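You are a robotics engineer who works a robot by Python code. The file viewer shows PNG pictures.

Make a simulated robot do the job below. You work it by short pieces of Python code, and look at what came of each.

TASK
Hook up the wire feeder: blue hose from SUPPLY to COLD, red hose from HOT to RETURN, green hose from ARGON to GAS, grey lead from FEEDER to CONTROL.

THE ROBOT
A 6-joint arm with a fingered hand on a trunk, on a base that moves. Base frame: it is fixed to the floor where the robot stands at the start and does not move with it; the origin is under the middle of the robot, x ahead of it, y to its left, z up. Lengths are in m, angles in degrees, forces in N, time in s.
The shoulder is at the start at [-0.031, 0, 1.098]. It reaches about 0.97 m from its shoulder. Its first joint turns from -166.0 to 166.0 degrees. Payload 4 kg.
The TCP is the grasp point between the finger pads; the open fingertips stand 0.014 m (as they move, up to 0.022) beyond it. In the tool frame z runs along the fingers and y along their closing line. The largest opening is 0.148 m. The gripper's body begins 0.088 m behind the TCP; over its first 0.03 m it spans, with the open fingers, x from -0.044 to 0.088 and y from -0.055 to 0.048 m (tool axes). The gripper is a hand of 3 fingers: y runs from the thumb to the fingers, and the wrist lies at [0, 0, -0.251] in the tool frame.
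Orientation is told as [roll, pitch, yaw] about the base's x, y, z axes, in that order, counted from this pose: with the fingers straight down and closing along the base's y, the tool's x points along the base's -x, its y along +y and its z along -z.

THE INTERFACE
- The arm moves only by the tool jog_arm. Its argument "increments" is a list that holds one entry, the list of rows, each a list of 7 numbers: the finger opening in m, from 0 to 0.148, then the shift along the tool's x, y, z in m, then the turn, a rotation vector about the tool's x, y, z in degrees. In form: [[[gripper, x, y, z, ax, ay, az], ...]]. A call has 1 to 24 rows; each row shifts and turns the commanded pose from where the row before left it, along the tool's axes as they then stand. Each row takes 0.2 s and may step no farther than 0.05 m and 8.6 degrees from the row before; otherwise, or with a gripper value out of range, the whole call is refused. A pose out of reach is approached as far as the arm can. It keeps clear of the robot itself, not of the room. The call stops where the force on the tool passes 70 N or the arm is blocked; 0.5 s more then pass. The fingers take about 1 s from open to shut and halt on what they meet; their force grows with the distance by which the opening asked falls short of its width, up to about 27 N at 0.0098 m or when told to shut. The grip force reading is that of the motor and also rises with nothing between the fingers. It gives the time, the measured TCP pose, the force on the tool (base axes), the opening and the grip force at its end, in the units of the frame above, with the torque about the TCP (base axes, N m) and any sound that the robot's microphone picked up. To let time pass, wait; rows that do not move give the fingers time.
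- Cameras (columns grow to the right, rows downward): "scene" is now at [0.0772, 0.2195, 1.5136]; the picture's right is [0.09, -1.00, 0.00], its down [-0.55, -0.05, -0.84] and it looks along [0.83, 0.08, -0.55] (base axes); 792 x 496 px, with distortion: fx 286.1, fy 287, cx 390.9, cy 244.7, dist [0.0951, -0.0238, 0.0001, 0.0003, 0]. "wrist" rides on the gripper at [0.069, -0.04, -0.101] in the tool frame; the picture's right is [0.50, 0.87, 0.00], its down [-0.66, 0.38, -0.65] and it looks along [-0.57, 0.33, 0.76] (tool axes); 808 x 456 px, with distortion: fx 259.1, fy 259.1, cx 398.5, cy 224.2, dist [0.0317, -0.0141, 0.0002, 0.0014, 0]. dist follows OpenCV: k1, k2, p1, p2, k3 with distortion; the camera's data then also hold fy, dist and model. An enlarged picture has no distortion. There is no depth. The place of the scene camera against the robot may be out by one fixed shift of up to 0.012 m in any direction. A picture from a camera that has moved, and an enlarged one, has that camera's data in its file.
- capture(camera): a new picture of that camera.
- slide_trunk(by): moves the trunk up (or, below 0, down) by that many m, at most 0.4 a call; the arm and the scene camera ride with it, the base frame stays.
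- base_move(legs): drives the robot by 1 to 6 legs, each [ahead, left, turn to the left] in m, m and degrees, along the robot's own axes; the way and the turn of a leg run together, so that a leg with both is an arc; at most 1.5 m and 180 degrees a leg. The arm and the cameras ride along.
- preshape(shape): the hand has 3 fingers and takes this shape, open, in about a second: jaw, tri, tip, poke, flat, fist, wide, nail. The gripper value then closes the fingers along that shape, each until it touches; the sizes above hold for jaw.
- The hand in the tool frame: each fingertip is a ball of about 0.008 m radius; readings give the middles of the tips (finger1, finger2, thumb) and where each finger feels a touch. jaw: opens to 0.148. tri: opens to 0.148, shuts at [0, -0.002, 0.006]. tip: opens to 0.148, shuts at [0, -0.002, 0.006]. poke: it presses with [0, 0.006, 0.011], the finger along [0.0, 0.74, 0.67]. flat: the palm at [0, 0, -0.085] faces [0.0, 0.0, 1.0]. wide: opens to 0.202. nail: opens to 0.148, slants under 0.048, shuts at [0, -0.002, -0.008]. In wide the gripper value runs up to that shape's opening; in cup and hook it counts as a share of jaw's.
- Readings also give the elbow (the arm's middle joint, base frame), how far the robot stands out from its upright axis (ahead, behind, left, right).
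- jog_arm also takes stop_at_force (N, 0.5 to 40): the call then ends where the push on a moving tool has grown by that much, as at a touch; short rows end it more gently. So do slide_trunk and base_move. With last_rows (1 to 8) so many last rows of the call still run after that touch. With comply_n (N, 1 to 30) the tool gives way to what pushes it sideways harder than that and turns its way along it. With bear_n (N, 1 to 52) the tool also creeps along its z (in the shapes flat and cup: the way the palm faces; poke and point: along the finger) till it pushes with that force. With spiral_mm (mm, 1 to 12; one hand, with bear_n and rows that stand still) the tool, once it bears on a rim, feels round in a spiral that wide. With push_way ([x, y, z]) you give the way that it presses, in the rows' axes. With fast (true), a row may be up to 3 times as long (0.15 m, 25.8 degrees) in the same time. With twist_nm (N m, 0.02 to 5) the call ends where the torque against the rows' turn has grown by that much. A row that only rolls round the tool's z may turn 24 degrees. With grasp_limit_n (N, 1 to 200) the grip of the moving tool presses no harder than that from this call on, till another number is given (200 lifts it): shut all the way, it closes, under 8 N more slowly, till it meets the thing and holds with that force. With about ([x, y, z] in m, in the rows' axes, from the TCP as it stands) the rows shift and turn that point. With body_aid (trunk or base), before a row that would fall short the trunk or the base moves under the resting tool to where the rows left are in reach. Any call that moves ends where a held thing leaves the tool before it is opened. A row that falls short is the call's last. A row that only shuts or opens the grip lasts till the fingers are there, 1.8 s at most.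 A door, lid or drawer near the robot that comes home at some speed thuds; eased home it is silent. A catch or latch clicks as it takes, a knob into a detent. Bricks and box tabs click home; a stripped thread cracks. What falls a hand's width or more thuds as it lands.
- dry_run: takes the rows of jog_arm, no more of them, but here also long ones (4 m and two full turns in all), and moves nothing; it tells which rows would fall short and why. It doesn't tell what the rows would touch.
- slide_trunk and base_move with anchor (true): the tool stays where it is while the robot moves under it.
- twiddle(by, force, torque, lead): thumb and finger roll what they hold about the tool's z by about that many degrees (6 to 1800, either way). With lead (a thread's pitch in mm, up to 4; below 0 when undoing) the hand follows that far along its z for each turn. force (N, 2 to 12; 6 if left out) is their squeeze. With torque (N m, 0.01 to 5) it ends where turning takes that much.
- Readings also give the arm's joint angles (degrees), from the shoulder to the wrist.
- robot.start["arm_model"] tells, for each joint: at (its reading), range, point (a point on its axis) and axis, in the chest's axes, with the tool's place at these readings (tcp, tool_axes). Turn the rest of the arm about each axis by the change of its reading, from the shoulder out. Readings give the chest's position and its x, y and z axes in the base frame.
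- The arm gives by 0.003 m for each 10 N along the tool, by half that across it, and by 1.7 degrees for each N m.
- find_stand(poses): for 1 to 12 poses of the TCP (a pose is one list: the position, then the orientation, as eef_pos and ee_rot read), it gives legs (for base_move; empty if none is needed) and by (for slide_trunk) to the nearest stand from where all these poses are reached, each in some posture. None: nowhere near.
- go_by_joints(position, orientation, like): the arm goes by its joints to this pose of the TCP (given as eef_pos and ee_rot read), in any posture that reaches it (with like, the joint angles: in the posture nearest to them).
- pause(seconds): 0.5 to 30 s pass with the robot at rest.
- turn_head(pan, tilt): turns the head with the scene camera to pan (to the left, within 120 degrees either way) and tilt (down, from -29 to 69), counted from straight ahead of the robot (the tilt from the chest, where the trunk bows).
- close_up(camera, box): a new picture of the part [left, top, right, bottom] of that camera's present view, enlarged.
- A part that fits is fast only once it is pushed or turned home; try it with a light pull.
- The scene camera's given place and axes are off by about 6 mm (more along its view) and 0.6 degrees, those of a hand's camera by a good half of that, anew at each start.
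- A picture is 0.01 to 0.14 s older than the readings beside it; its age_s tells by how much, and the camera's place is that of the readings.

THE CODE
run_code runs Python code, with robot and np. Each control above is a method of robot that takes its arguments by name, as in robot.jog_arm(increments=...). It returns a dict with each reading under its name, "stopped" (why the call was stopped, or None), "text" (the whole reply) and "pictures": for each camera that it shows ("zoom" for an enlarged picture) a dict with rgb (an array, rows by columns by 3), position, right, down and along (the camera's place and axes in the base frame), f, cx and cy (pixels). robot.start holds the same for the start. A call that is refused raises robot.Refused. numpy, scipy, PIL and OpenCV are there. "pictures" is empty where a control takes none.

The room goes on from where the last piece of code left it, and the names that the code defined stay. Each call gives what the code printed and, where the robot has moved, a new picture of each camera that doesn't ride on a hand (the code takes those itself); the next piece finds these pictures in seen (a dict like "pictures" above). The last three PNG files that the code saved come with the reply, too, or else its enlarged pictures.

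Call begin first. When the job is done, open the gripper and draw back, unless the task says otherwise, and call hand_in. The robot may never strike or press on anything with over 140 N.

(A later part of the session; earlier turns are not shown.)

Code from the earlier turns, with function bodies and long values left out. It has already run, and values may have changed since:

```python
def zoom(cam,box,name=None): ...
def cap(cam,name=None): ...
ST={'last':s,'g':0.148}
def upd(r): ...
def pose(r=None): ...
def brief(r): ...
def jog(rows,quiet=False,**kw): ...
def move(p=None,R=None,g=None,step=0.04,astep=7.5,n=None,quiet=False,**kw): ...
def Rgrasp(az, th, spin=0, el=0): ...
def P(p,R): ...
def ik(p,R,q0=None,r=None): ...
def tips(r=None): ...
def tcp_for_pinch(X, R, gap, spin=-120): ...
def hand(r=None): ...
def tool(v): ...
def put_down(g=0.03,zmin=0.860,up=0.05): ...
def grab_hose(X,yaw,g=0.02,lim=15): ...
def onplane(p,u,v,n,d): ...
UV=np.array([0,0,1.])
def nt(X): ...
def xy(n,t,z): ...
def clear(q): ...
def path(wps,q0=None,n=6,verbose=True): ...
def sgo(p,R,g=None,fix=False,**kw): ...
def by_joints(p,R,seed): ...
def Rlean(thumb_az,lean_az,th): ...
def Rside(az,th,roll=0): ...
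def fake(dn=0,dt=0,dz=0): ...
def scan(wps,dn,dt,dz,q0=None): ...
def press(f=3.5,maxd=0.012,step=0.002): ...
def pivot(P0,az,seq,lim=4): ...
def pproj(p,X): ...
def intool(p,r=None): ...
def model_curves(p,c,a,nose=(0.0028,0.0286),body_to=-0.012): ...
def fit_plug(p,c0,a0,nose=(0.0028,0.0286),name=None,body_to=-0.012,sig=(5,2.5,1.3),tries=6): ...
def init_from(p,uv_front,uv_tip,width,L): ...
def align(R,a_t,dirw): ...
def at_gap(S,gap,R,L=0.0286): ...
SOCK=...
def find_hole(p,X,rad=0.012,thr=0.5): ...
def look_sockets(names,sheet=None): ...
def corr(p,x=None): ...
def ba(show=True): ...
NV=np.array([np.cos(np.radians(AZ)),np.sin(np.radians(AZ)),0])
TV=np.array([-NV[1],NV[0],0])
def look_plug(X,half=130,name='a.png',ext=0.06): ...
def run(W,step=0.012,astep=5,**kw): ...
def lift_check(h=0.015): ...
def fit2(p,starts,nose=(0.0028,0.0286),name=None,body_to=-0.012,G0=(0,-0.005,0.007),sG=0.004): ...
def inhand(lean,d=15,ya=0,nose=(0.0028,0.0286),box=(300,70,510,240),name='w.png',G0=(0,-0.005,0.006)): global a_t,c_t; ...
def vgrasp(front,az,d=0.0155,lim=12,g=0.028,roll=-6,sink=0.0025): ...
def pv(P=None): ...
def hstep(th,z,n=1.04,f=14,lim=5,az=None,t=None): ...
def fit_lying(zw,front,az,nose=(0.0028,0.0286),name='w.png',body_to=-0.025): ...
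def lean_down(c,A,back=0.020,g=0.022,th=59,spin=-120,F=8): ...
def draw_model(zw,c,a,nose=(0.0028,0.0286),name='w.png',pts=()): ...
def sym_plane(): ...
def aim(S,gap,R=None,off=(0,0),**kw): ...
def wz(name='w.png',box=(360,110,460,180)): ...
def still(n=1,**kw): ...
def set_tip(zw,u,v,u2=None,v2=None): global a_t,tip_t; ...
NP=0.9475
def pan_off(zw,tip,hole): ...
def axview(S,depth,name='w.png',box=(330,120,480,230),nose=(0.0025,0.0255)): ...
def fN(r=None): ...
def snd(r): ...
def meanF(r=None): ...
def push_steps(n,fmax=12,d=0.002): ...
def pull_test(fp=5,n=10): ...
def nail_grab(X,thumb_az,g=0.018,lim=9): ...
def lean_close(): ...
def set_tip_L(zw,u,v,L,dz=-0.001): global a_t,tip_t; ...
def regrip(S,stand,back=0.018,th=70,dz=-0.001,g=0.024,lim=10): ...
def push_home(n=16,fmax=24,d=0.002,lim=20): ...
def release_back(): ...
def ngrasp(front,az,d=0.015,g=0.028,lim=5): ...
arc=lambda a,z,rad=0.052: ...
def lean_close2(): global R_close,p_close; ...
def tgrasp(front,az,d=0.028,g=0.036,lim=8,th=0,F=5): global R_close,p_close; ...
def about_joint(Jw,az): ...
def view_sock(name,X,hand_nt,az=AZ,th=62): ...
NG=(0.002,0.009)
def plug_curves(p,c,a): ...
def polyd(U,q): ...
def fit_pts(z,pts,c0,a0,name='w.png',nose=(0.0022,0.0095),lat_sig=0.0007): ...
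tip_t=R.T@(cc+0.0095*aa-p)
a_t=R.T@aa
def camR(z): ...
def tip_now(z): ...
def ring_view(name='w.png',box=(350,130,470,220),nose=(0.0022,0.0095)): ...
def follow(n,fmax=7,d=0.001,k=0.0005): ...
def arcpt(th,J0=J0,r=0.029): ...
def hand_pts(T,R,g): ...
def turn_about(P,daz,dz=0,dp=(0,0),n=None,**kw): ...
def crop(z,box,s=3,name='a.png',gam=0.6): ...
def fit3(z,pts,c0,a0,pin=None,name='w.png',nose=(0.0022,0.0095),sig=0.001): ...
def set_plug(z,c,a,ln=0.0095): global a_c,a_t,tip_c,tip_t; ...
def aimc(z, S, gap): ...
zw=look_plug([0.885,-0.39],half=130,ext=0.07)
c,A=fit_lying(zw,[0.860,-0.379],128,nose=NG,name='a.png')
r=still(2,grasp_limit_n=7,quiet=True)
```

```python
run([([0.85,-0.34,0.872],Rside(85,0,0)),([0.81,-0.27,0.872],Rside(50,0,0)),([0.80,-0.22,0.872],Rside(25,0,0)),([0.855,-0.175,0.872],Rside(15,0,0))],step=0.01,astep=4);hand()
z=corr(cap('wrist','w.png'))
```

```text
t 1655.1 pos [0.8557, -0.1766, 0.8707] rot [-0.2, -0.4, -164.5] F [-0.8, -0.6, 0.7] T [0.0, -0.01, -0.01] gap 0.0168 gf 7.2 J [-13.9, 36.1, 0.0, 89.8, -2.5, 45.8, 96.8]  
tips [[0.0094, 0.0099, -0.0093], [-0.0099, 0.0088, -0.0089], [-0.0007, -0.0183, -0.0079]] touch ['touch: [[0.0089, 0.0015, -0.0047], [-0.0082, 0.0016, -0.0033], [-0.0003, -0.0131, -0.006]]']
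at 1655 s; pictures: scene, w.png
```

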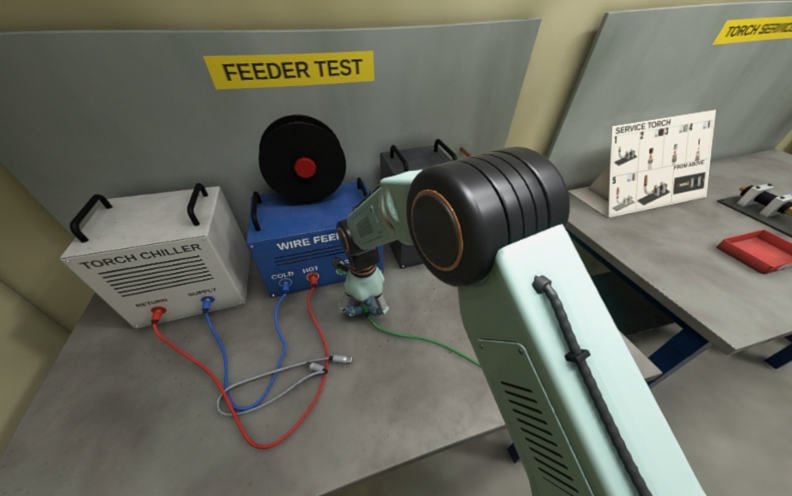

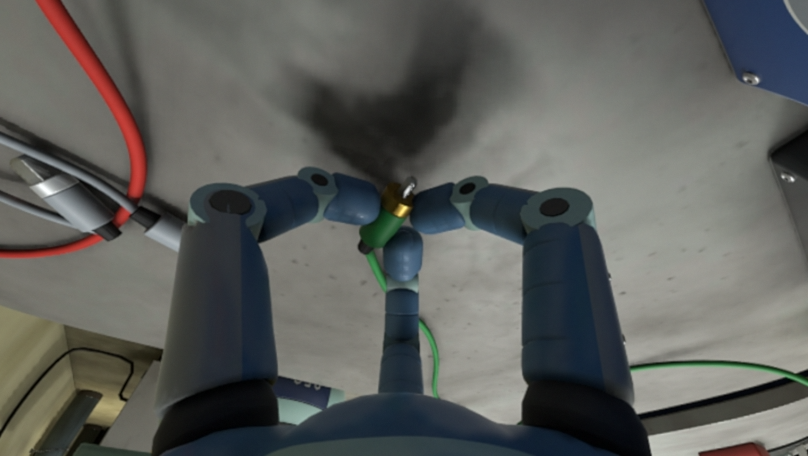

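```python
W=[([0.83,-0.20,0.87],Rgrasp(55,56,-120)),([0.735,-0.11,0.875],Rgrasp(65,56,-120)),([0.85,-0.13,0.89],Rgrasp(30,62,-120)),([0.95,-0.125,0.90],Rgrasp(8,72,-120))]
for dn,dt in((0,0),(0,0.1),(-0.05,0.1),(-0.05,0.0),(-0.08,0.1),(-0.05,0.2)):
    scan(W,dn,dt,0,q0=[20,30,0,130,-50,-60,70])
```

```text
(0, 0, 0) [[127, -61, -51, 71], [137, -53, -54, 62], [131, -8, -56, 58], [114, 24, -60, 51]] err 0.000 minJ6 52
(0, 0.1, 0) [[122, -77, -55, 77], [136, -71, -56, 65], [133, -26, -58, 62], [119, 9, -61, 57]] err 0.000 minJ6 55
(-0.05, 0.1, 0) [[113, -80, -53, 84], [127, -75, -54, 73], [124, -27, -52, 66], [109, 9, -54, 56]] err 0.000 minJ6 52
(-0.05, 0.0, 0) [[117, -65, -48, 79], [128, -59, -50, 70], [122, -11, -49, 60], [104, 23, -53, 48]] err 0.000 minJ6 49
(-0.08, 0.1, 0) [[107, -82, -51, 89], [121, -77, -53, 77], [118, -29, -48, 69], [103, 9, -50, 55]] err 0.000 minJ6 48
(-0.05, 0.2, 0) [[104, -93, -58, 91], [121, -90, -58, 78], [121, -44, -53, 73], [109, -6, -54, 63]] err 0.000 minJ6 53
at 1655 s; pictures: none, as the robot has not moved
```

```python
run([([0.845,-0.185,0.870],Rside(45,0,0))],step=0.01,astep=4)
put_down(0.036,0.845,0.05)
r=jog([[0.07,0,0,0,0,0,0]]*2,quiet=True)
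zw=look_plug([0.84,-0.19],half=170,ext=0.08)
```

```text
t 1657.1 pos [0.8447, -0.1834, 0.8706] rot [-0.1, 0.3, -135.5] F [0.1, 1.0, -0.2] T [0.01, 0.0, 0.0] gap 0.0168 gf 7.2 J [-13.5, 34.4, 0.0, 93.5, -2.8, 43.2, 67.6]  
t 1659.0 pos [0.8454, -0.1832, 0.8519] rot [0.0, 0.3, -135.5] F [0.9, -0.1, 0.3] T [-0.01, -0.01, -0.03] gap 0.0171 gf 7.3 J [-13.5, 36.2, 0.0, 93.7, -2.9, 41.3, 67.7] STOP: stopped in row 7: the force on the tool changed by as much as was asked; the commanded pose now lies on the row's line, as far along as the tool got
t 1661.5 pos [0.8441, -0.1823, 0.9034] rot [0.0, 0.3, -135.5] F [-0.1, -0.1, -0.4] T [0.01, 0.0, -0.01] gap 0.0367 gf 0.2 J [-13.9, 31.3, 0.0, 92.6, -2.7, 47.2, 67.8]
at 1663 s; pictures: scene, w.png, a.png
```

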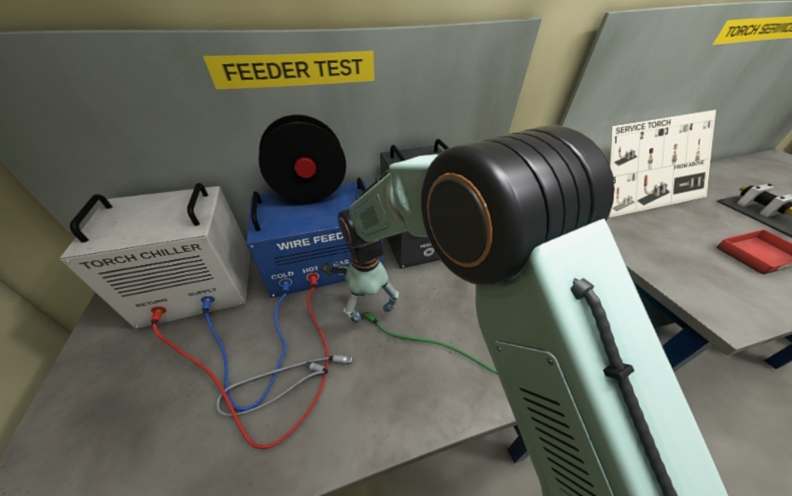

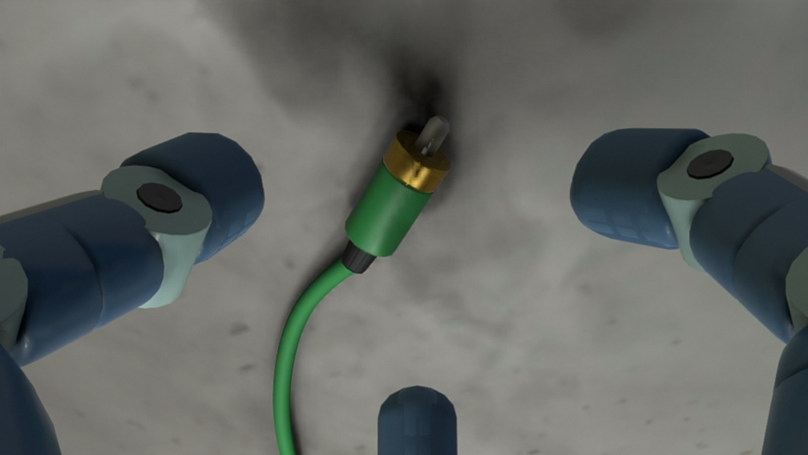

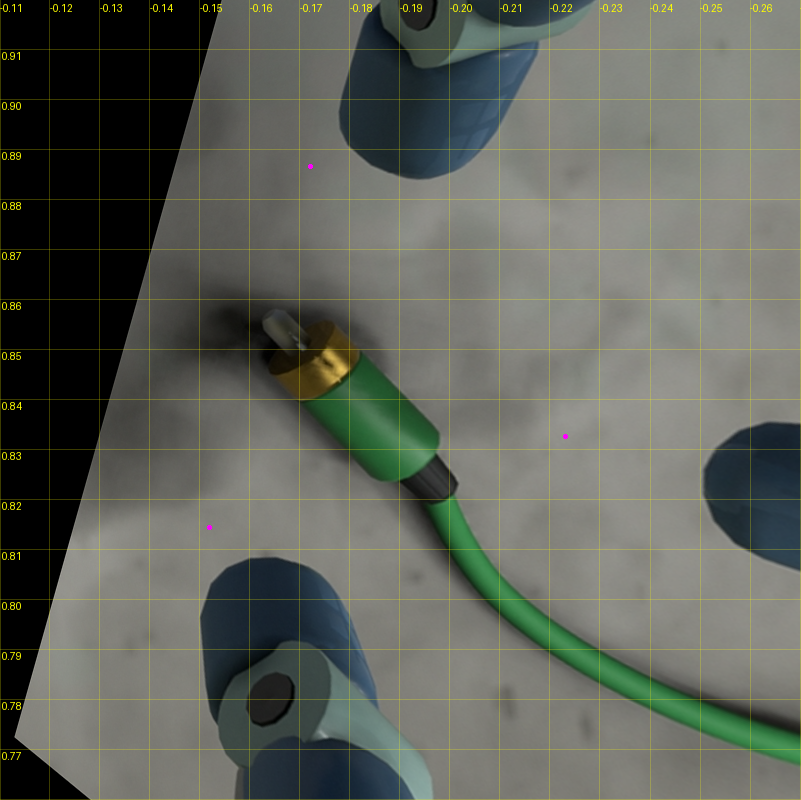

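```python
c,A=fit_lying(zw,[0.850,-0.171],43,nose=NG,name='b.png');cG,AG=c,A
sgo([0.76,-0.12,0.93],Rside(20,0,0),0.09)
zw=look_plug([0.725,-0.09],half=130,ext=0.07)
```

```text
front [ 0.8506 -0.1697  0.8575] az 45.4 fit -1.00
t 1663.9 pos [0.7599, -0.1204, 0.9298] rot [0.5, 0.1, -160.0] F [-0.2, 0.1, 0.0] T [-0.01, -0.03, 0.01] gap 0.0887 gf 0.1 J [-24.7, 23.4, 0.0, 103.4, -5.9, 45.3, 105.3]
at 1664 s; pictures: scene, b.png, w.png, a.png
```

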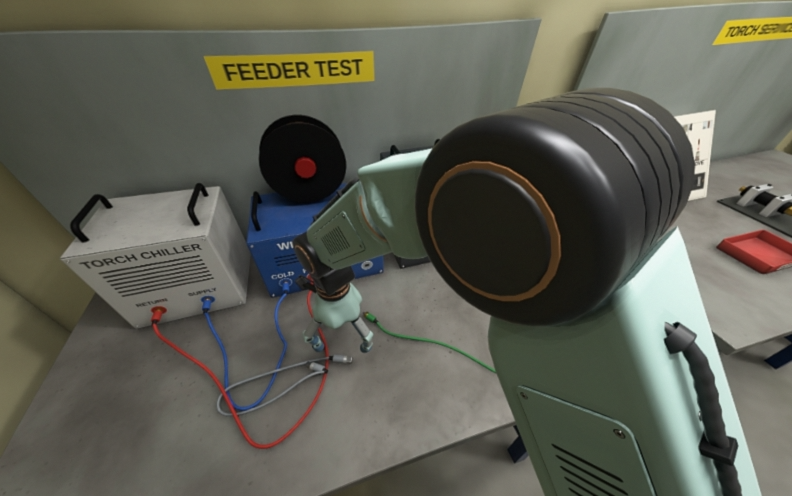

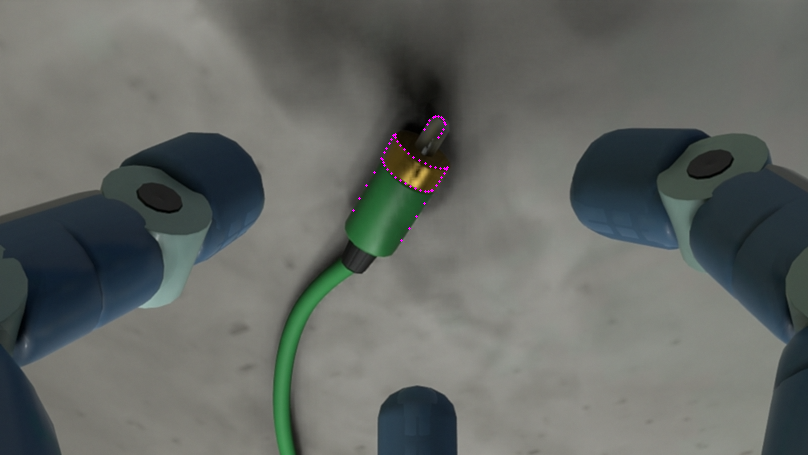

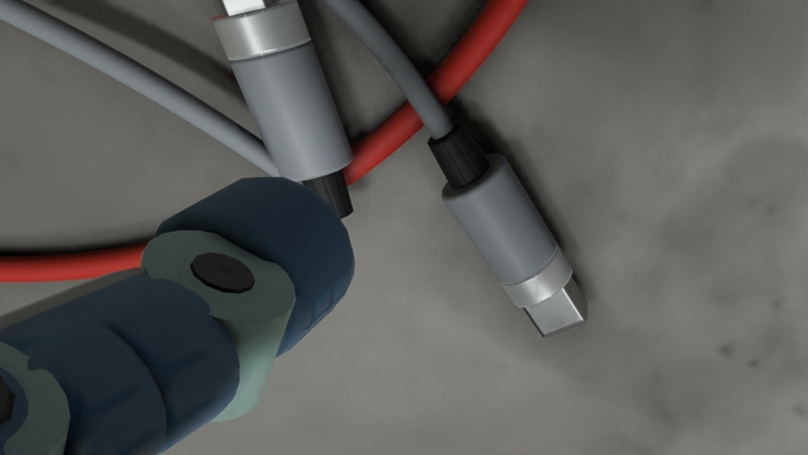

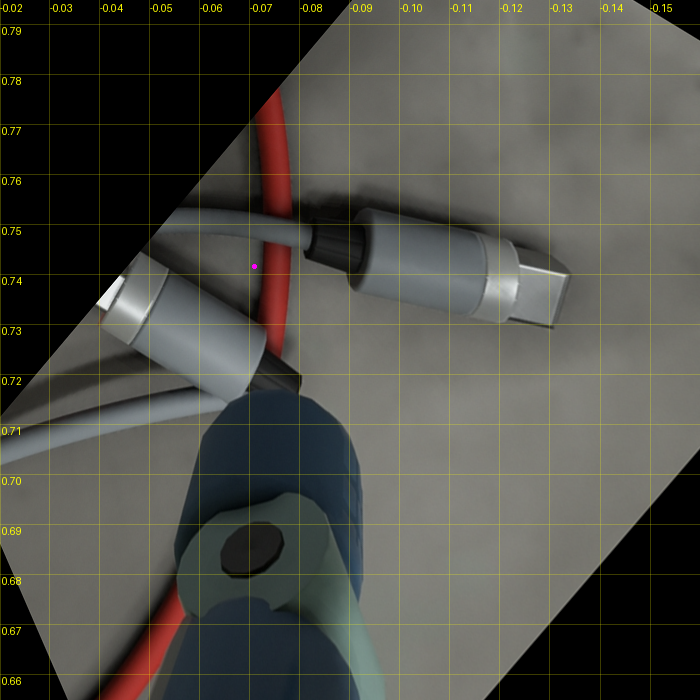

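```python
c1g,A1g=fit_lying(zw,[0.7385,-0.123],-101,nose=None,name='b.png')
sgo([0.78,-0.22,1.02],Rside(20,0,0),0.04)
r=upd(robot.preshape(shape='tri'));ST['g']=0.148
r=jog([[0.04,0,0,0,0,0,0]]*4,quiet=True,grasp_limit_n=10)
by_joints([0.81,-0.22,1.02],Rgrasp(40,56,-120),[5,15,0,130,-50,-45,70])
a=np.array([np.cos(np.radians(AG)),np.sin(np.radians(AG)),0])
sgo(np.array([cG[0],cG[1],0.905])-0.035*a,Rgrasp(AG,56,-120),0.04,fix=True)
zw=look_plug(cG-0.015*a,half=120,ext=0.06)
c,A=fit_lying(zw,cG,AG,nose=NG,name='w.png')
```

```text
front [ 0.7387 -0.1285  0.8575] az -93.7 fit -0.74
t 1665.3 pos [0.7772, -0.2171, 1.018] rot [-0.1, 0.0, -159.8] F [0.1, -0.1, -0.1] T [0.0, -0.01, -0.03] gap 0.0461 gf 0.6 J [-13.2, 12.2, 0.0, 103.7, -2.3, 55.5, 90.8]  
target q [  3.   6.   0. 138. -56. -37.  87.] 0.0
clear 0.118
t 1671.9 pos [0.8089, -0.22, 1.0203] rot [36.5, 46.0, -94.0] F [0.0, 1.1, -0.2] T [-0.01, -0.01, 0.02] gap 0.0402 gf 0.0 J [3.5, 5.7, 0.0, 138.4, -55.9, -37.4, 87.5]  
t 1673.5 pos [0.8256, -0.1969, 0.905] rot [36.4, 45.7, -89.0] F [-0.2, 0.4, 0.0] T [0.01, -0.02, -0.01] gap 0.0402 gf 0.1 J [2.0, 26.9, 0.0, 133.5, -46.3, -48.0, 69.5]  
front [ 0.8504 -0.1701  0.8575] az 45.0 fit -0.92
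at 1674 s; pictures: scene, b.png, a.png, w.png
```

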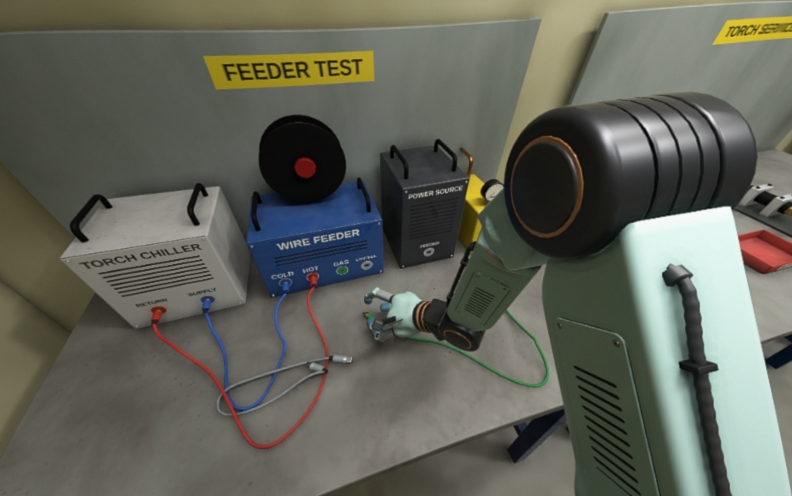

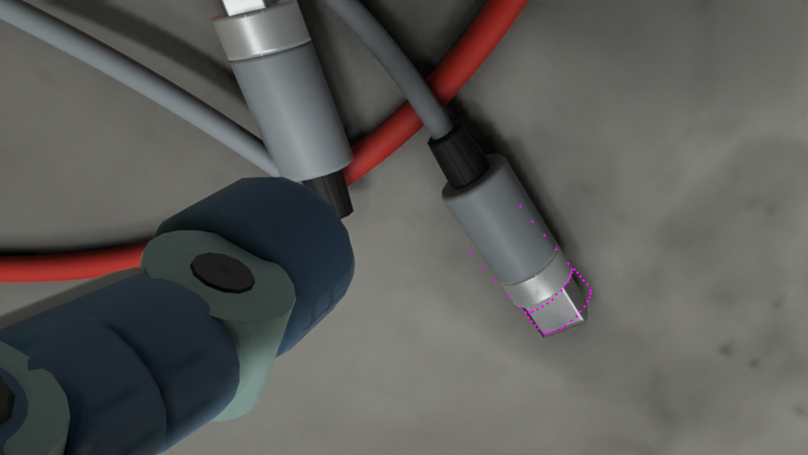

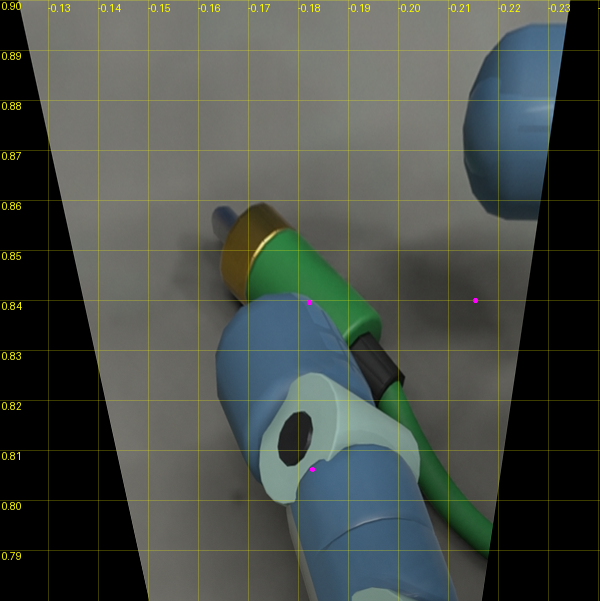

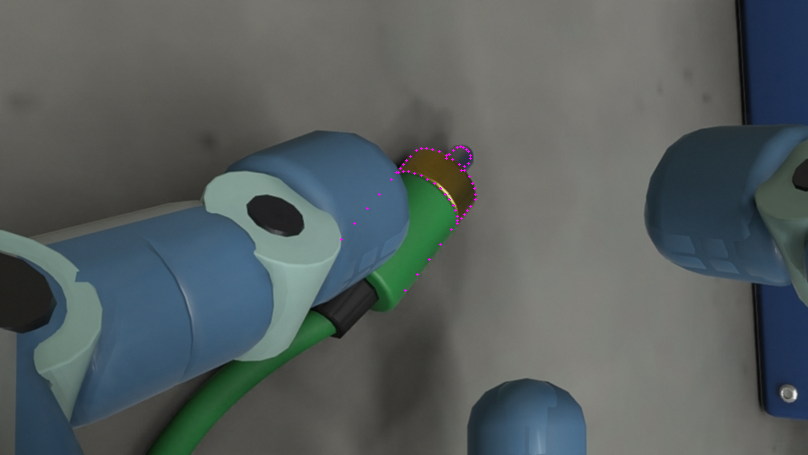

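```python
def lean_pick(c,A,back=0.0215,daz=-4,th=56,g=0.022):
    a=np.array([np.cos(np.radians(A)),np.sin(np.radians(A)),0]);R=Rgrasp(A+daz,th,-120)
    T=tcp_for_pinch(np.array([c[0],c[1],0.8585])-back*a,R,g)
    sgo(T+[0,0,0.018],R,g,fix=True)
    r=move(T+[0,0,-0.006],R,g,step=0.003,stop_at_force=4,quiet=True);brief(r)
    for k in range(6):
        r=jog([[g]+tool([0,0,-0.001])+[0,0,0]]+[[g,0,0,0,0,0,0]]*2,quiet=True)
        if r['ft_force'][2]>8: break
    hand();print(tips())
def lean_shut():
    r=jog([[0.011]+tool([0,0,-0.0006])+[0,0,0]]*3+[[0.011,0,0,0,0,0,0]]*3,grasp_limit_n=8,quiet=True);print(tips())
    r=jog([[0.0,0,0,0,0,0,0]]*1,grasp_limit_n=5,quiet=True)
    r=jog([[0.0]+tool([0,0,0.003])+[0,0,0]]*5);hand();print(tips())
lean_pick(c,A)
zw=corr(zoom('wrist',(300,70,510,240),'a.png'))
if max(tips()[1:,2])<0.8603:
    lean_shut();zw=corr(zoom('wrist',(300,70,510,240),'w.png'))
```

```text
t 1674.7 pos [0.8342, -0.1861, 0.8862] rot [36.9, 46.2, -93.1] F [0.1, 0.9, -0.5] T [0.0, 0.01, 0.0] gap 0.022 gf 0.0 J [-1.4, 30.4, 0.0, 132.8, -35.9, -49.7, 65.4]  
t 1677.1 pos [0.8354, -0.1848, 0.8695] rot [36.2, 45.6, -93.5] F [0.8, 0.7, 1.2] T [0.02, 0.01, -0.01] gap 0.0219 gf 0.0 J [-1.5, 33.2, 0.0, 131.8, -35.1, -50.5, 64.1] STOP: stopped in row 8: the force on the tool changed by as much as was asked; the commanded pose now lies on the row's line, as far along as the tool got
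tips [[0.0156, 0.0091, 0.0053], [-0.0162, 0.0097, 0.0065], [-0.0005, -0.0179, 0.0064]] touch ['touch: [-, [-0.0227, 0.009, 0.0114], [-0.0041, -0.0184, 0.0148]]']
[[ 0.8464 -0.1778  0.8833]
 [ 0.8464 -0.1995  0.86  ]
 [ 0.8254 -0.1756  0.86  ]]
[[ 0.8404 -0.1828  0.8716]
 [ 0.8461 -0.1976  0.8587]
 [ 0.8274 -0.1792  0.8575]]
t 1682.4 pos [0.8335, -0.1865, 0.8819] rot [36.1, 45.7, -93.6] F [-0.4, -0.2, -0.5] T [0.0, -0.02, 0.0] gap 0.0159 gf 2.9 J [-1.4, 31.0, 0.0, 132.6, -35.8, -49.3, 65.1]  
tips [[0.0091, 0.0048, 0.0032], [-0.0127, 0.0081, 0.0071], [-0.0002, -0.0162, 0.0063]] touch ['touch: [-, [-0.0114, 0.0031, 0.0064], [-0.0031, -0.0109, 0.006]]']
[[ 0.8396 -0.1807  0.8886]
 [ 0.8437 -0.1953  0.8721]
 [ 0.8248 -0.1756  0.8715]]
at 1682 s; pictures: scene, a.png, w.png
```

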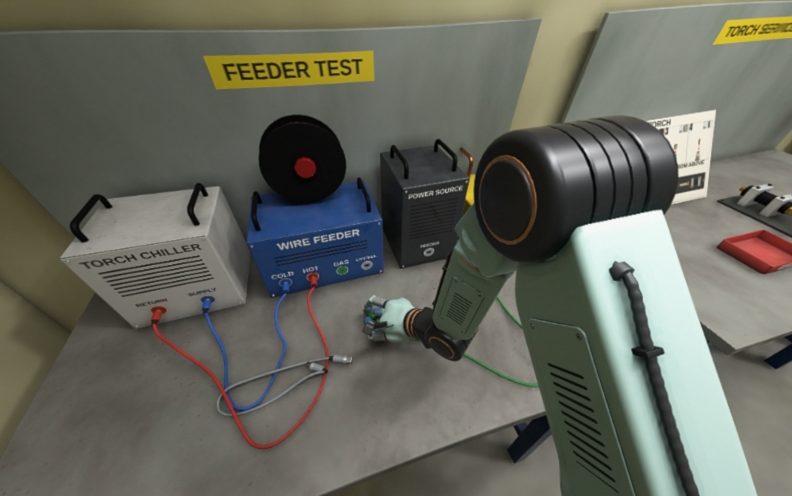

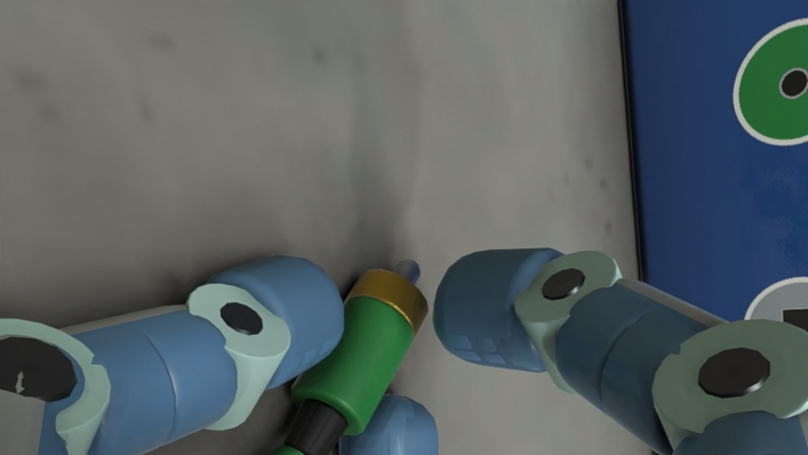

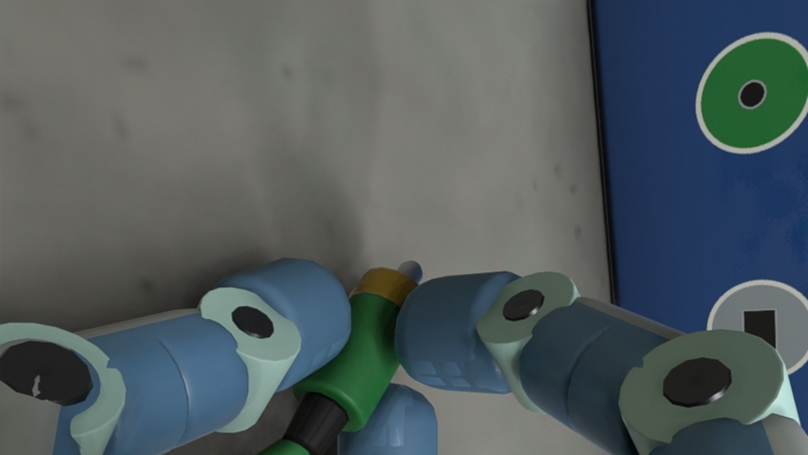

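```python
sgo([0.775,-0.19,0.884],Rgrasp(55,56,-120),step=0.008,astep=3)
sgo([0.745,-0.165,0.890],Rgrasp(64,56,-120),step=0.008,astep=3);hand()
zw=look_plug([0.742,-0.115],half=110,ext=0.06)
```

```text
t 1684.3 pos [0.7755, -0.1901, 0.883] rot [37.2, 45.9, -78.6] F [0.6, -0.3, 1.8] T [-0.02, 0.03, -0.01] gap 0.0159 gf 2.8 J [4.6, 30.4, 0.0, 136.9, -55.3, -54.6, 64.1]  
t 1685.9 pos [0.7463, -0.1661, 0.8893] rot [36.6, 46.0, -69.7] F [-0.7, 0.0, -1.2] T [0.01, 0.0, 0.01] gap 0.0159 gf 3.6 J [3.2, 29.0, 0.0, 137.1, -63.9, -54.2, 65.7]  
tips [[0.0102, 0.0049, 0.0032], [-0.0137, 0.0075, 0.0065], [-0.0002, -0.0162, 0.0063]] touch ['touch: [-, [-0.011, 0.0034, 0.0061], [-0.0028, -0.0107, 0.0055]]']
at 1686 s; pictures: scene, w.png, a.png
```

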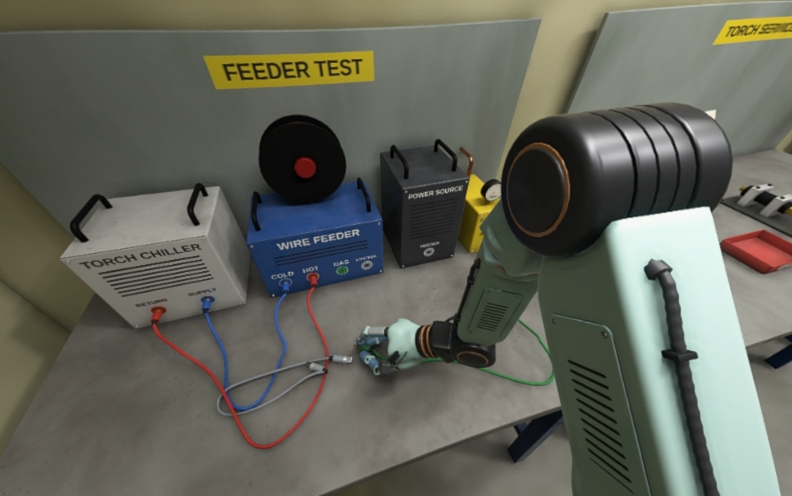

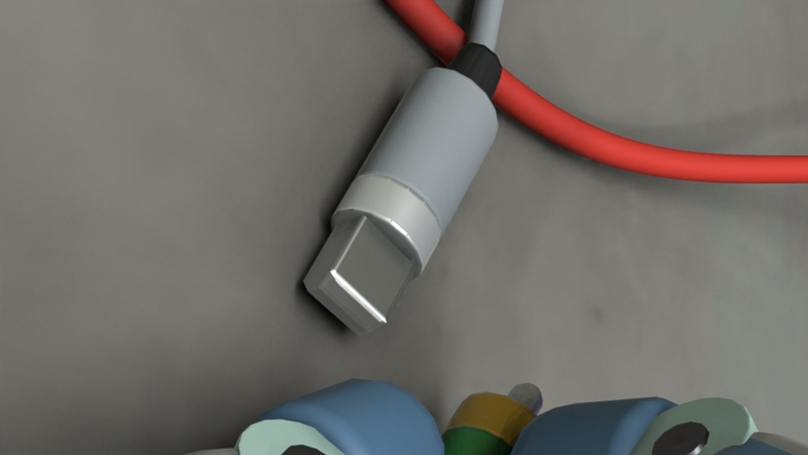

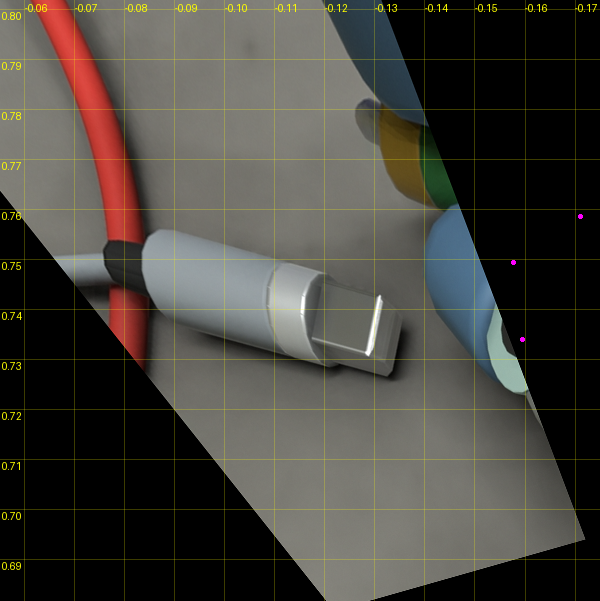

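```python
def rest_on(B,az,th=56,z0=0.890):
    R=Rgrasp(az,th,-120);p,Rn=pose();m=(tips()[1]+tips()[2])/2;mt=Rn.T@(m-p)
    T=np.array([B[0],B[1],0])-R@mt;T[2]=z0
    sgo(T,R,step=0.005,astep=2.5,fix=True)
    r=move(T+[0,0,0.885-z0],R,step=0.002,quiet=True)
    for k in range(10):
        r=jog([[0.0]+tool([0,0,-0.0008])+[0,0,0]]+[[0.0,0,0,0,0,0,0]]*3,quiet=True)
        print(np.round(tips()[:,2],4),meanF(),r['finger_gap'],r['gripper_force'])
        if meanF()[2]>1.8: break
    hand();print(tips())
    return corr(zoom('wrist',(300,130,460,260),'w.png'))
z=rest_on([0.7398,-0.1095],60)
```

```text
t 1688.8 pos [0.74, -0.1096, 0.8905] rot [36.4, 45.8, -74.3] F [-0.8, -0.3, 0.3] T [0.03, -0.01, 0.03] gap 0.0159 gf 3.6 J [-8.3, 28.3, 0.0, 138.9, -46.3, -52.2, 62.5]  
[0.8912 0.8736 0.8747] [ 0.1 -0.   0.6] 0.0158 2.9
[0.8901 0.8734 0.8736] [-0.1  0.4  1.6] 0.0158 3.2
[0.8885 0.8735 0.8731] [-0.2  0.6  2.9] 0.0164 4.1
tips [[0.0083, 0.005, 0.0029], [-0.0121, 0.0078, 0.0056], [0.0003, -0.0158, 0.0048]] touch ['touch: [-, [-0.0099, 0.0032, 0.0058], [-0.0027, -0.011, 0.006]]']
[[ 0.7434 -0.104   0.8885]
 [ 0.7508 -0.1163  0.8735]
 [ 0.7272 -0.104   0.8731]]
at 1692 s; pictures: scene, w.png
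```

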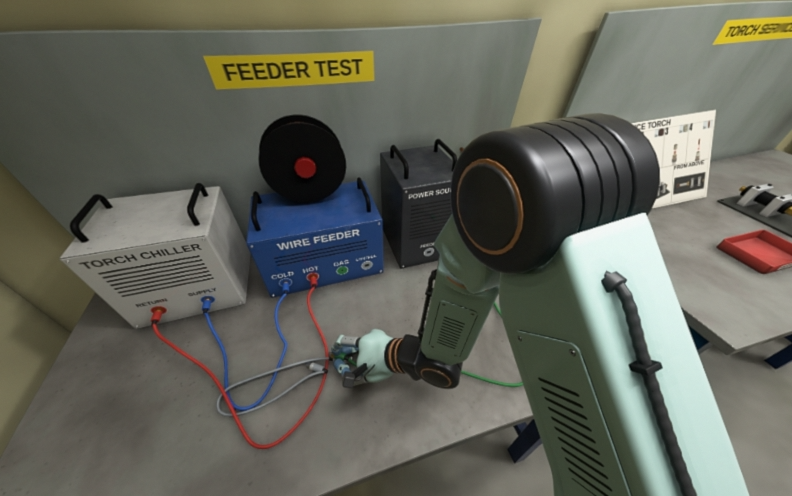

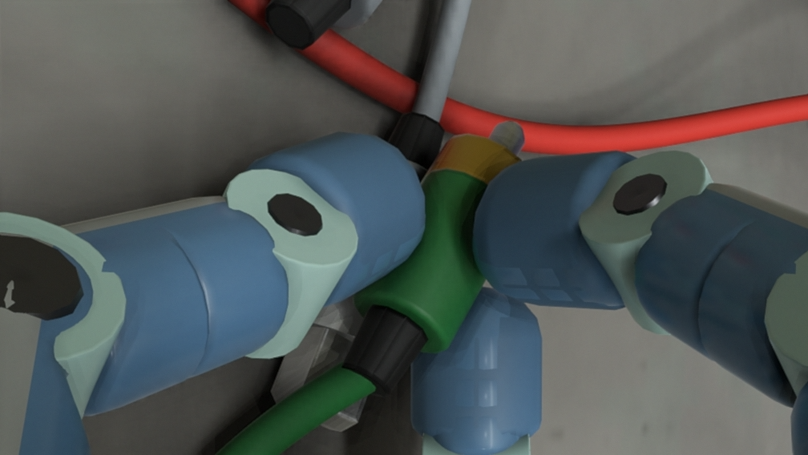

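```python
def sink():
    g=0.0195
    r=jog([[g]+tool([0,0,-0.0005])+[0,0,0]]*2+[[g]+tool([0,0,-0.0012])+[0,0,0]]*4+[[g,0,0,0,0,0,0]]*2,quiet=True);print(meanF());hand();print(tips())
    return corr(zoom('wrist',(300,130,460,260),'w.png'))
z=sink()
```

```text
[ 0.2 -0.9  5.8]
tips [[0.0125, 0.007, 0.0038], [-0.0137, 0.0086, 0.0055], [0.0006, -0.0174, 0.0058]] touch ['touch: [[0.0111, 0.0046, 0.0124], -, [-0.0022, -0.0103, 0.0052]]']
[[ 0.745  -0.1001  0.8882]
 [ 0.7521 -0.1166  0.869 ]
 [ 0.7264 -0.1018  0.8684]]
at 1695 s; pictures: scene, w.png
```

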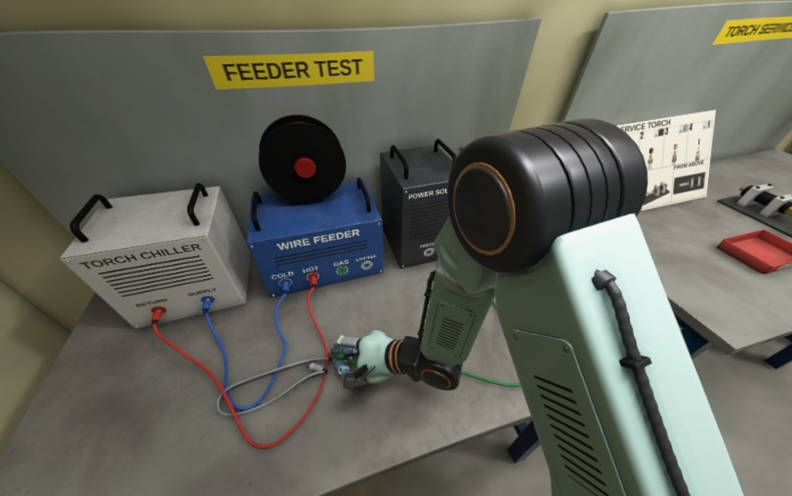

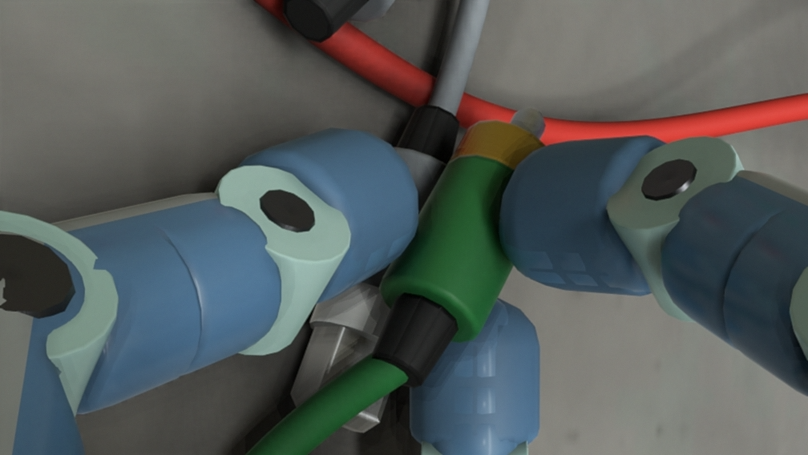

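```python
r=jog([[0.0,0,0,0,0,0,0]]*5,grasp_limit_n=8);hand();print(tips())
r=jog([[0.0]+tool([0,0,0.003])+[0,0,0]]*4);hand();print(tips())
z=corr(zoom('wrist',(340,140,460,260),'a.png'))
if '-,' not in r['text'].split('touch:')[1].split('\n')[0]:
    sgo([0.79,-0.15,0.89],Rgrasp(45,57,-120),step=0.008,astep=3);hand()
    r=still(3,grasp_limit_n=13,quiet=True)
    sgo([0.87,-0.145,0.895],Rgrasp(15,62,-120),step=0.008,astep=3);hand()
    z=corr(zoom('wrist',(350,140,460,260),'w.png'));crop(z,(280,50,500,400),name='b.png')
```

```text
t 1695.9 pos [0.7396, -0.1105, 0.8774] rot [36.5, 46.0, -74.2] F [1.1, 1.2, 2.4] T [0.08, -0.02, -0.01] gap 0.0168 gf 8.1 J [-8.1, 31.0, 0.0, 138.4, -45.4, -53.9, 60.6]  
tips [[0.0146, 0.0083, 0.0046], [-0.0102, 0.0068, 0.0051], [-0.0003, -0.0147, 0.0054]] touch ['touch: [[0.01, 0.0052, 0.009], [-0.0063, 0.0044, 0.0037], [-0.0001, -0.0088, 0.0041]]']
[[ 0.7461 -0.099   0.8888]
 [ 0.7497 -0.115   0.87  ]
 [ 0.7288 -0.104   0.8681]]
t 1697.2 pos [0.7391, -0.1105, 0.8872] rot [36.5, 45.9, -74.4] F [-0.3, 0.1, -0.6] T [0.01, 0.0, 0.04] gap 0.0155 gf 5.4 J [-8.3, 28.9, 0.0, 138.9, -46.1, -52.6, 62.0]  
tips [[0.0117, 0.0064, 0.0036], [-0.0102, 0.008, 0.0056], [0.0002, -0.0157, 0.0064]] touch ['touch: [[0.0081, 0.003, 0.0064], [-0.0064, 0.0033, 0.0052], [-0.0004, -0.0092, 0.0048]]']
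[[ 0.7441 -0.1013  0.8962]
 [ 0.7505 -0.1149  0.8801]
 [ 0.7278 -0.1027  0.8773]]
t 1699.4 pos [0.7897, -0.1495, 0.8925] rot [37.3, 46.4, -88.5] F [0.5, 1.1, -0.2] T [-0.02, 0.02, 0.0] gap 0.015 gf 5.6 J [-6.7, 28.7, 0.0, 138.1, -32.7, -52.4, 61.7]  
tips [[0.0117, 0.0064, 0.0036], [-0.0113, 0.0075, 0.0066], [0.0002, -0.0157, 0.0064]] touch ['touch: [[0.0081, 0.0026, 0.0057], [-0.0061, 0.0033, 0.0048], [0.0004, -0.0085, 0.005]]']
t 1702.9 pos [0.8704, -0.1431, 0.8947] rot [43.2, 50.0, -114.1] F [0.1, -0.1, -0.6] T [0.02, -0.01, 0.0] gap 0.0155 gf 9.1 J [-20.4, 34.3, 0.0, 128.9, 14.5, -54.5, 54.3]  
tips [[0.0111, 0.0059, 0.0037], [-0.0105, 0.007, 0.0058], [0.0003, -0.0147, 0.0049]] touch ['touch: [[0.0072, 0.0032, 0.005], [-0.0058, 0.0043, 0.005], [-0.0009, -0.0094, 0.0048]]']
at 1703 s; pictures: scene, a.png, w.png, b.png
```

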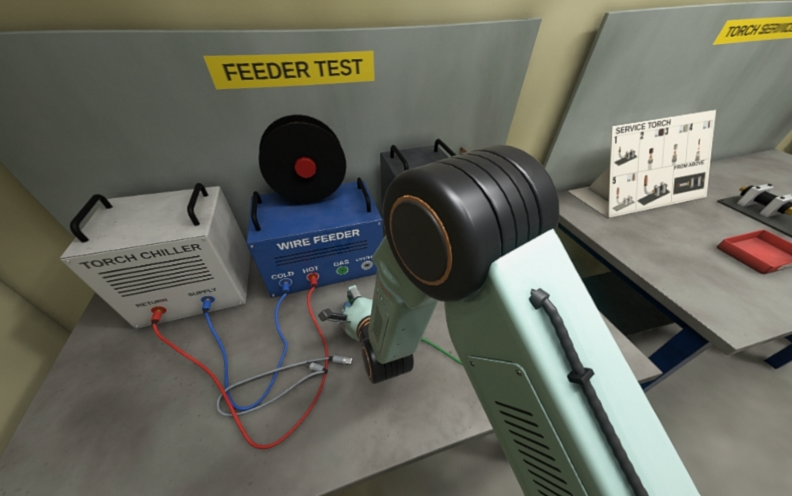

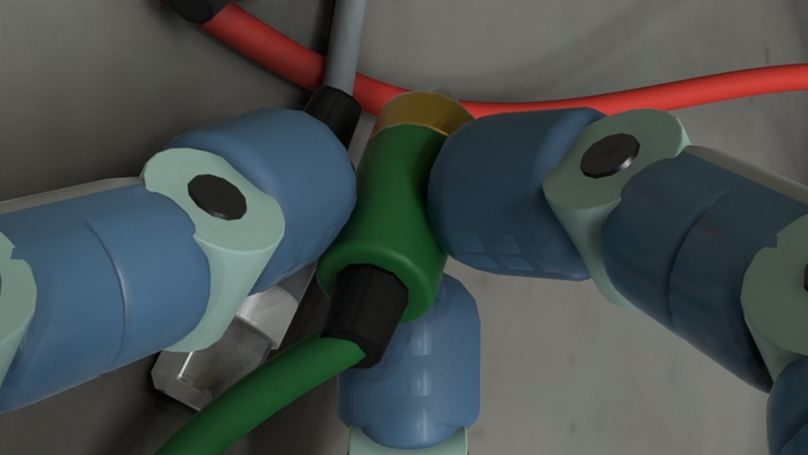

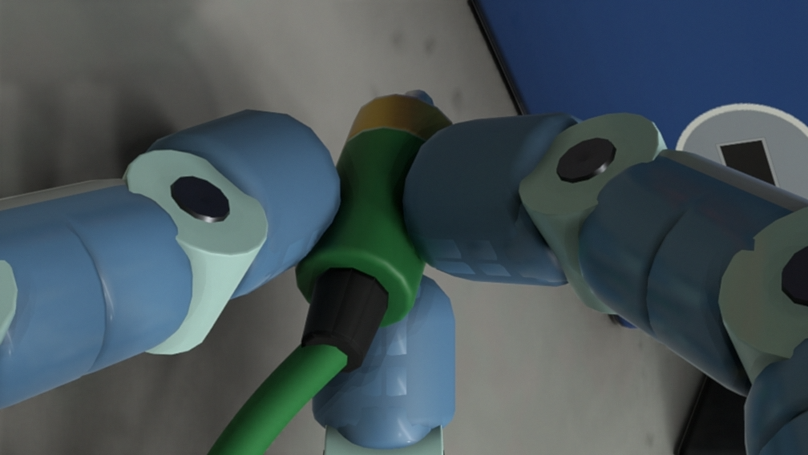

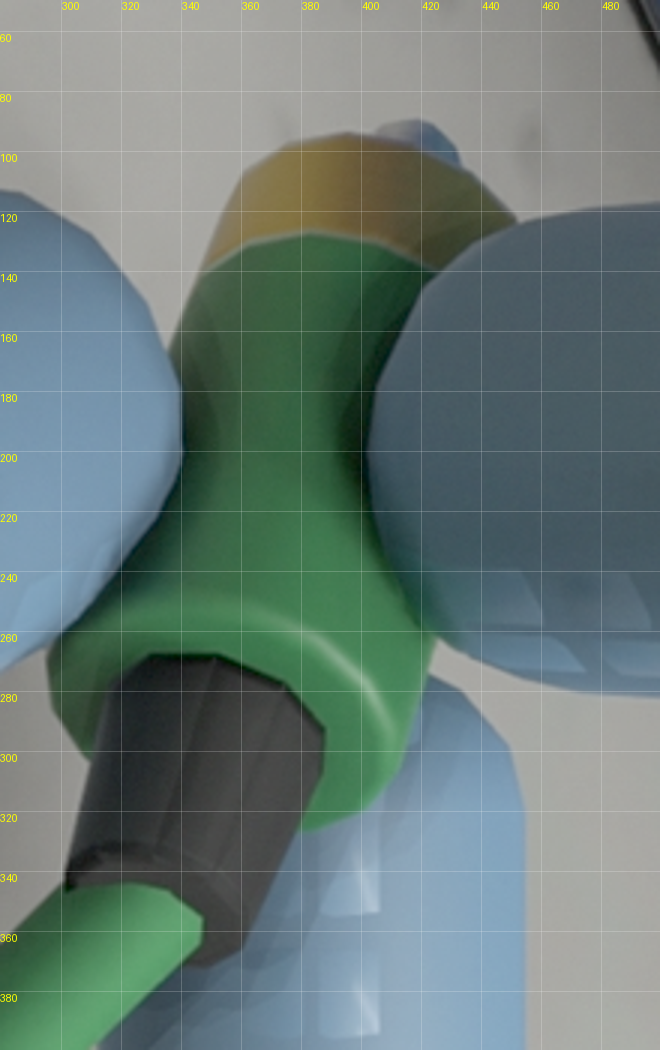

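```python
pts=dict(front=[(361,107),(376,97.5),(396,93.5),(417,97.5),(437,107.5),(450,121)],ring=[(349,140),(363,130.5),(384,126.5),(407,131),(424,139)],
 body=[(336,166),(343,149),(424,263),(419,282),(414,300)],rear=[(295,270),(297,286),(308,302),(381,326.5),(400,319),(411,306)])
cen=tips().mean(0);a0=np.array([np.cos(np.radians(17)),np.sin(np.radians(17)),-0.2]);a0/=np.linalg.norm(a0)
c1,a1=fit3(z,pts,cen+a0*0.018,a0,pin=(416,106),name='a.png');set_plug(z,c1,a1)
S=SOCK['GAS'].copy()
R=align(pose()[1],a_t,NV);T=S-NV*0.02-R@tip_t;path([(T,R)])
print({k:np.round(nt(v),3).tolist() for k,v in hand_pts(T+NV*0.03,R,0.014).items()})
```

```text
rms px 1.3 axis [ 0.9702  0.1559 -0.1855] dist [0.0141 0.0136 0.0123] along [-0.0172 -0.021  -0.0215]
[ 0.922 -0.129  0.902] [-24.  42. 118.  28. -64.  51.] err 0.000 min|J6| 56 clear 0.040 
{'f1': [0.934, -0.258, 0.915], 'f1k': [0.901, -0.256, 0.962], 'f2': [0.927, -0.271, 0.893], 'f2k': [0.877, -0.299, 0.89], 'th': [0.928, -0.245, 0.893], 'thk': [0.88, -0.213, 0.89], 'cam': [0.842, -0.185, 0.97], 'wrist': [0.685, -0.248, 0.976]}
at 1703 s; pictures: a.png
```

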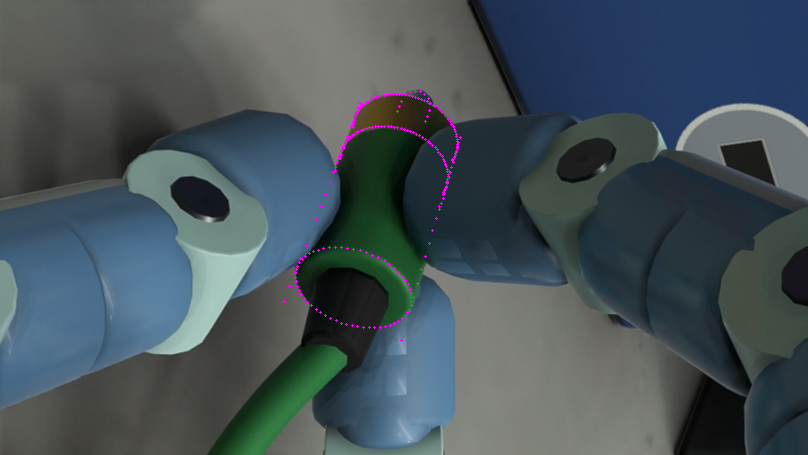

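```python
aim(S,0.03);aim(S,0.008);hand()
z=ring_view('w.png',box=(360,130,460,230))
```

```text
t 1705.7 pos [0.9107, -0.1297, 0.9026] rot [58.7, 55.4, -110.7] F [-0.6, -0.1, 0.5] T [0.03, -0.02, -0.02] gap 0.0158 gf 8.9 J [-24.7, 41.8, 0.0, 120.2, 27.8, -65.7, 51.3]  
t 1707.6 pos [0.9326, -0.1269, 0.9014] rot [58.7, 55.4, -110.7] F [-0.1, -0.4, -0.1] T [0.02, 0.03, 0.0] gap 0.0155 gf 9.8 J [-23.7, 42.9, 0.0, 116.3, 27.3, -63.0, 50.2]  
tips [[0.0111, 0.0059, 0.0037], [-0.0107, 0.0073, 0.0052], [0.0003, -0.0147, 0.0049]] touch ['touch: [[0.0064, 0.0025, 0.0041], [-0.0059, 0.0039, 0.0055], [-0.0006, -0.0098, 0.0046]]']
tip-S [-0.0071  0.001   0.0005]
at 1708 s; pictures: scene, w.png
```

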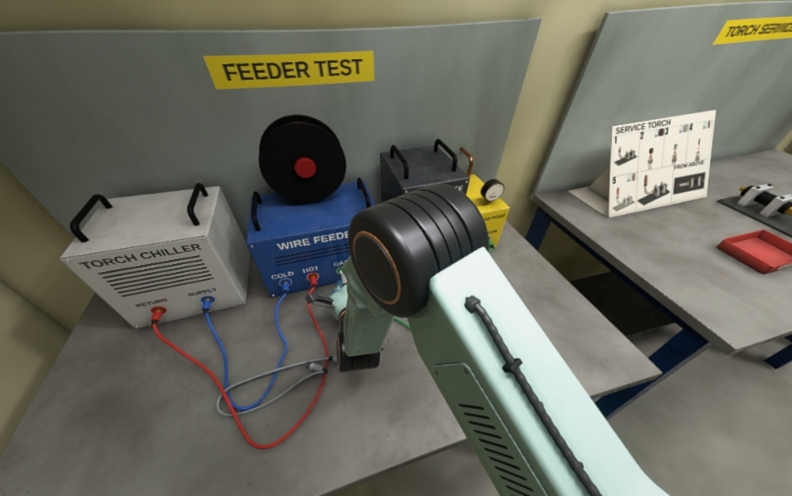

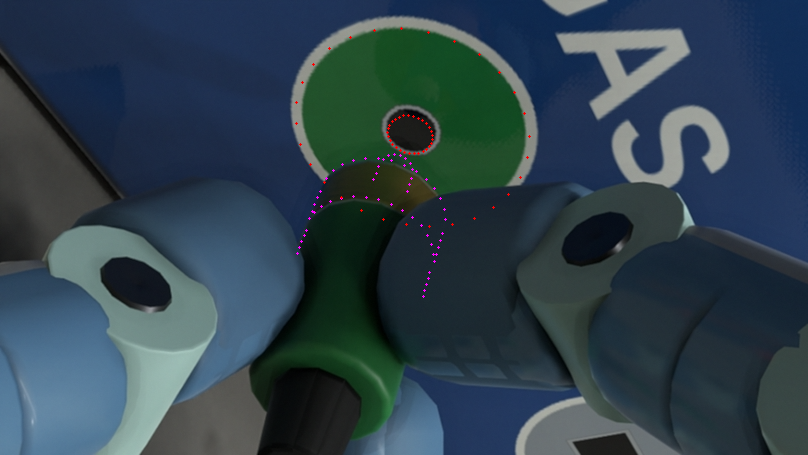

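```python
S1=onplane(z,411.5,130,NV,NP);d=nt(tip_now(z))-nt(S1);print(d);S=S1
p_touch=pose()[0]-NV*d[0]
r=jog([[0.0]+tool(-TV*d[1]-UV*d[2]+NV*0.003)+[0,0,0]]+[[0.0,0,0,0,0,0,0]]*2,quiet=True)
z=ring_view('a.png',box=(360,130,460,230))
r=jog([[0.0]+tool(NV*0.002)+[0,0,0]]*4,stop_at_force=3);print('depth',nt(pose()[0]-p_touch));r=still(3,quiet=True);print(meanF())
r=follow(4,fmax=7)
z=ring_view('w.png',box=(360,130,460,230))
```

```text
[-0.0063 -0.0001 -0.0005]
tip-S [-0.0037 -0.0002  0.0008]
t 1709.8 pos [0.9419, -0.1264, 0.903] rot [58.8, 55.4, -110.6] F [-0.4, 0.5, -0.1] T [0.01, -0.05, 0.0] gap 0.0165 gf 11.9 J [-23.1, 43.1, 0.0, 114.9, 27.0, -61.9, 49.8] STOP: stopped in row 4: the force on the tool changed by as much as was asked; the commanded pose now lies on the row's line, as far along as the tool got
depth [ 0.003  -0.0008  0.0016]
[-0.3  0.4  0.2]
depth [ 0.0029 -0.0012  0.0018] F [-1.4  0.4  0.5] T [ 0.01 -0.02  0.02] gap 0.0166  
depth [ 0.0033 -0.0005  0.0021] F [-2.3  0.1  0.4] T [ 0.03 -0.02  0.  ] gap 0.0163  
depth [0.0033 0.     0.0021] F [-4.2  0.2  0. ] T [0.   0.01 0.01] gap 0.0164  
depth [ 0.0043 -0.0001  0.0012] F [-5.   0.6  0.4] T [0.01 0.01 0.02] gap 0.0169  
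tip-S [ 0.0042 -0.001   0.0012]
at 1715 s; pictures: scene, a.png, w.png
```

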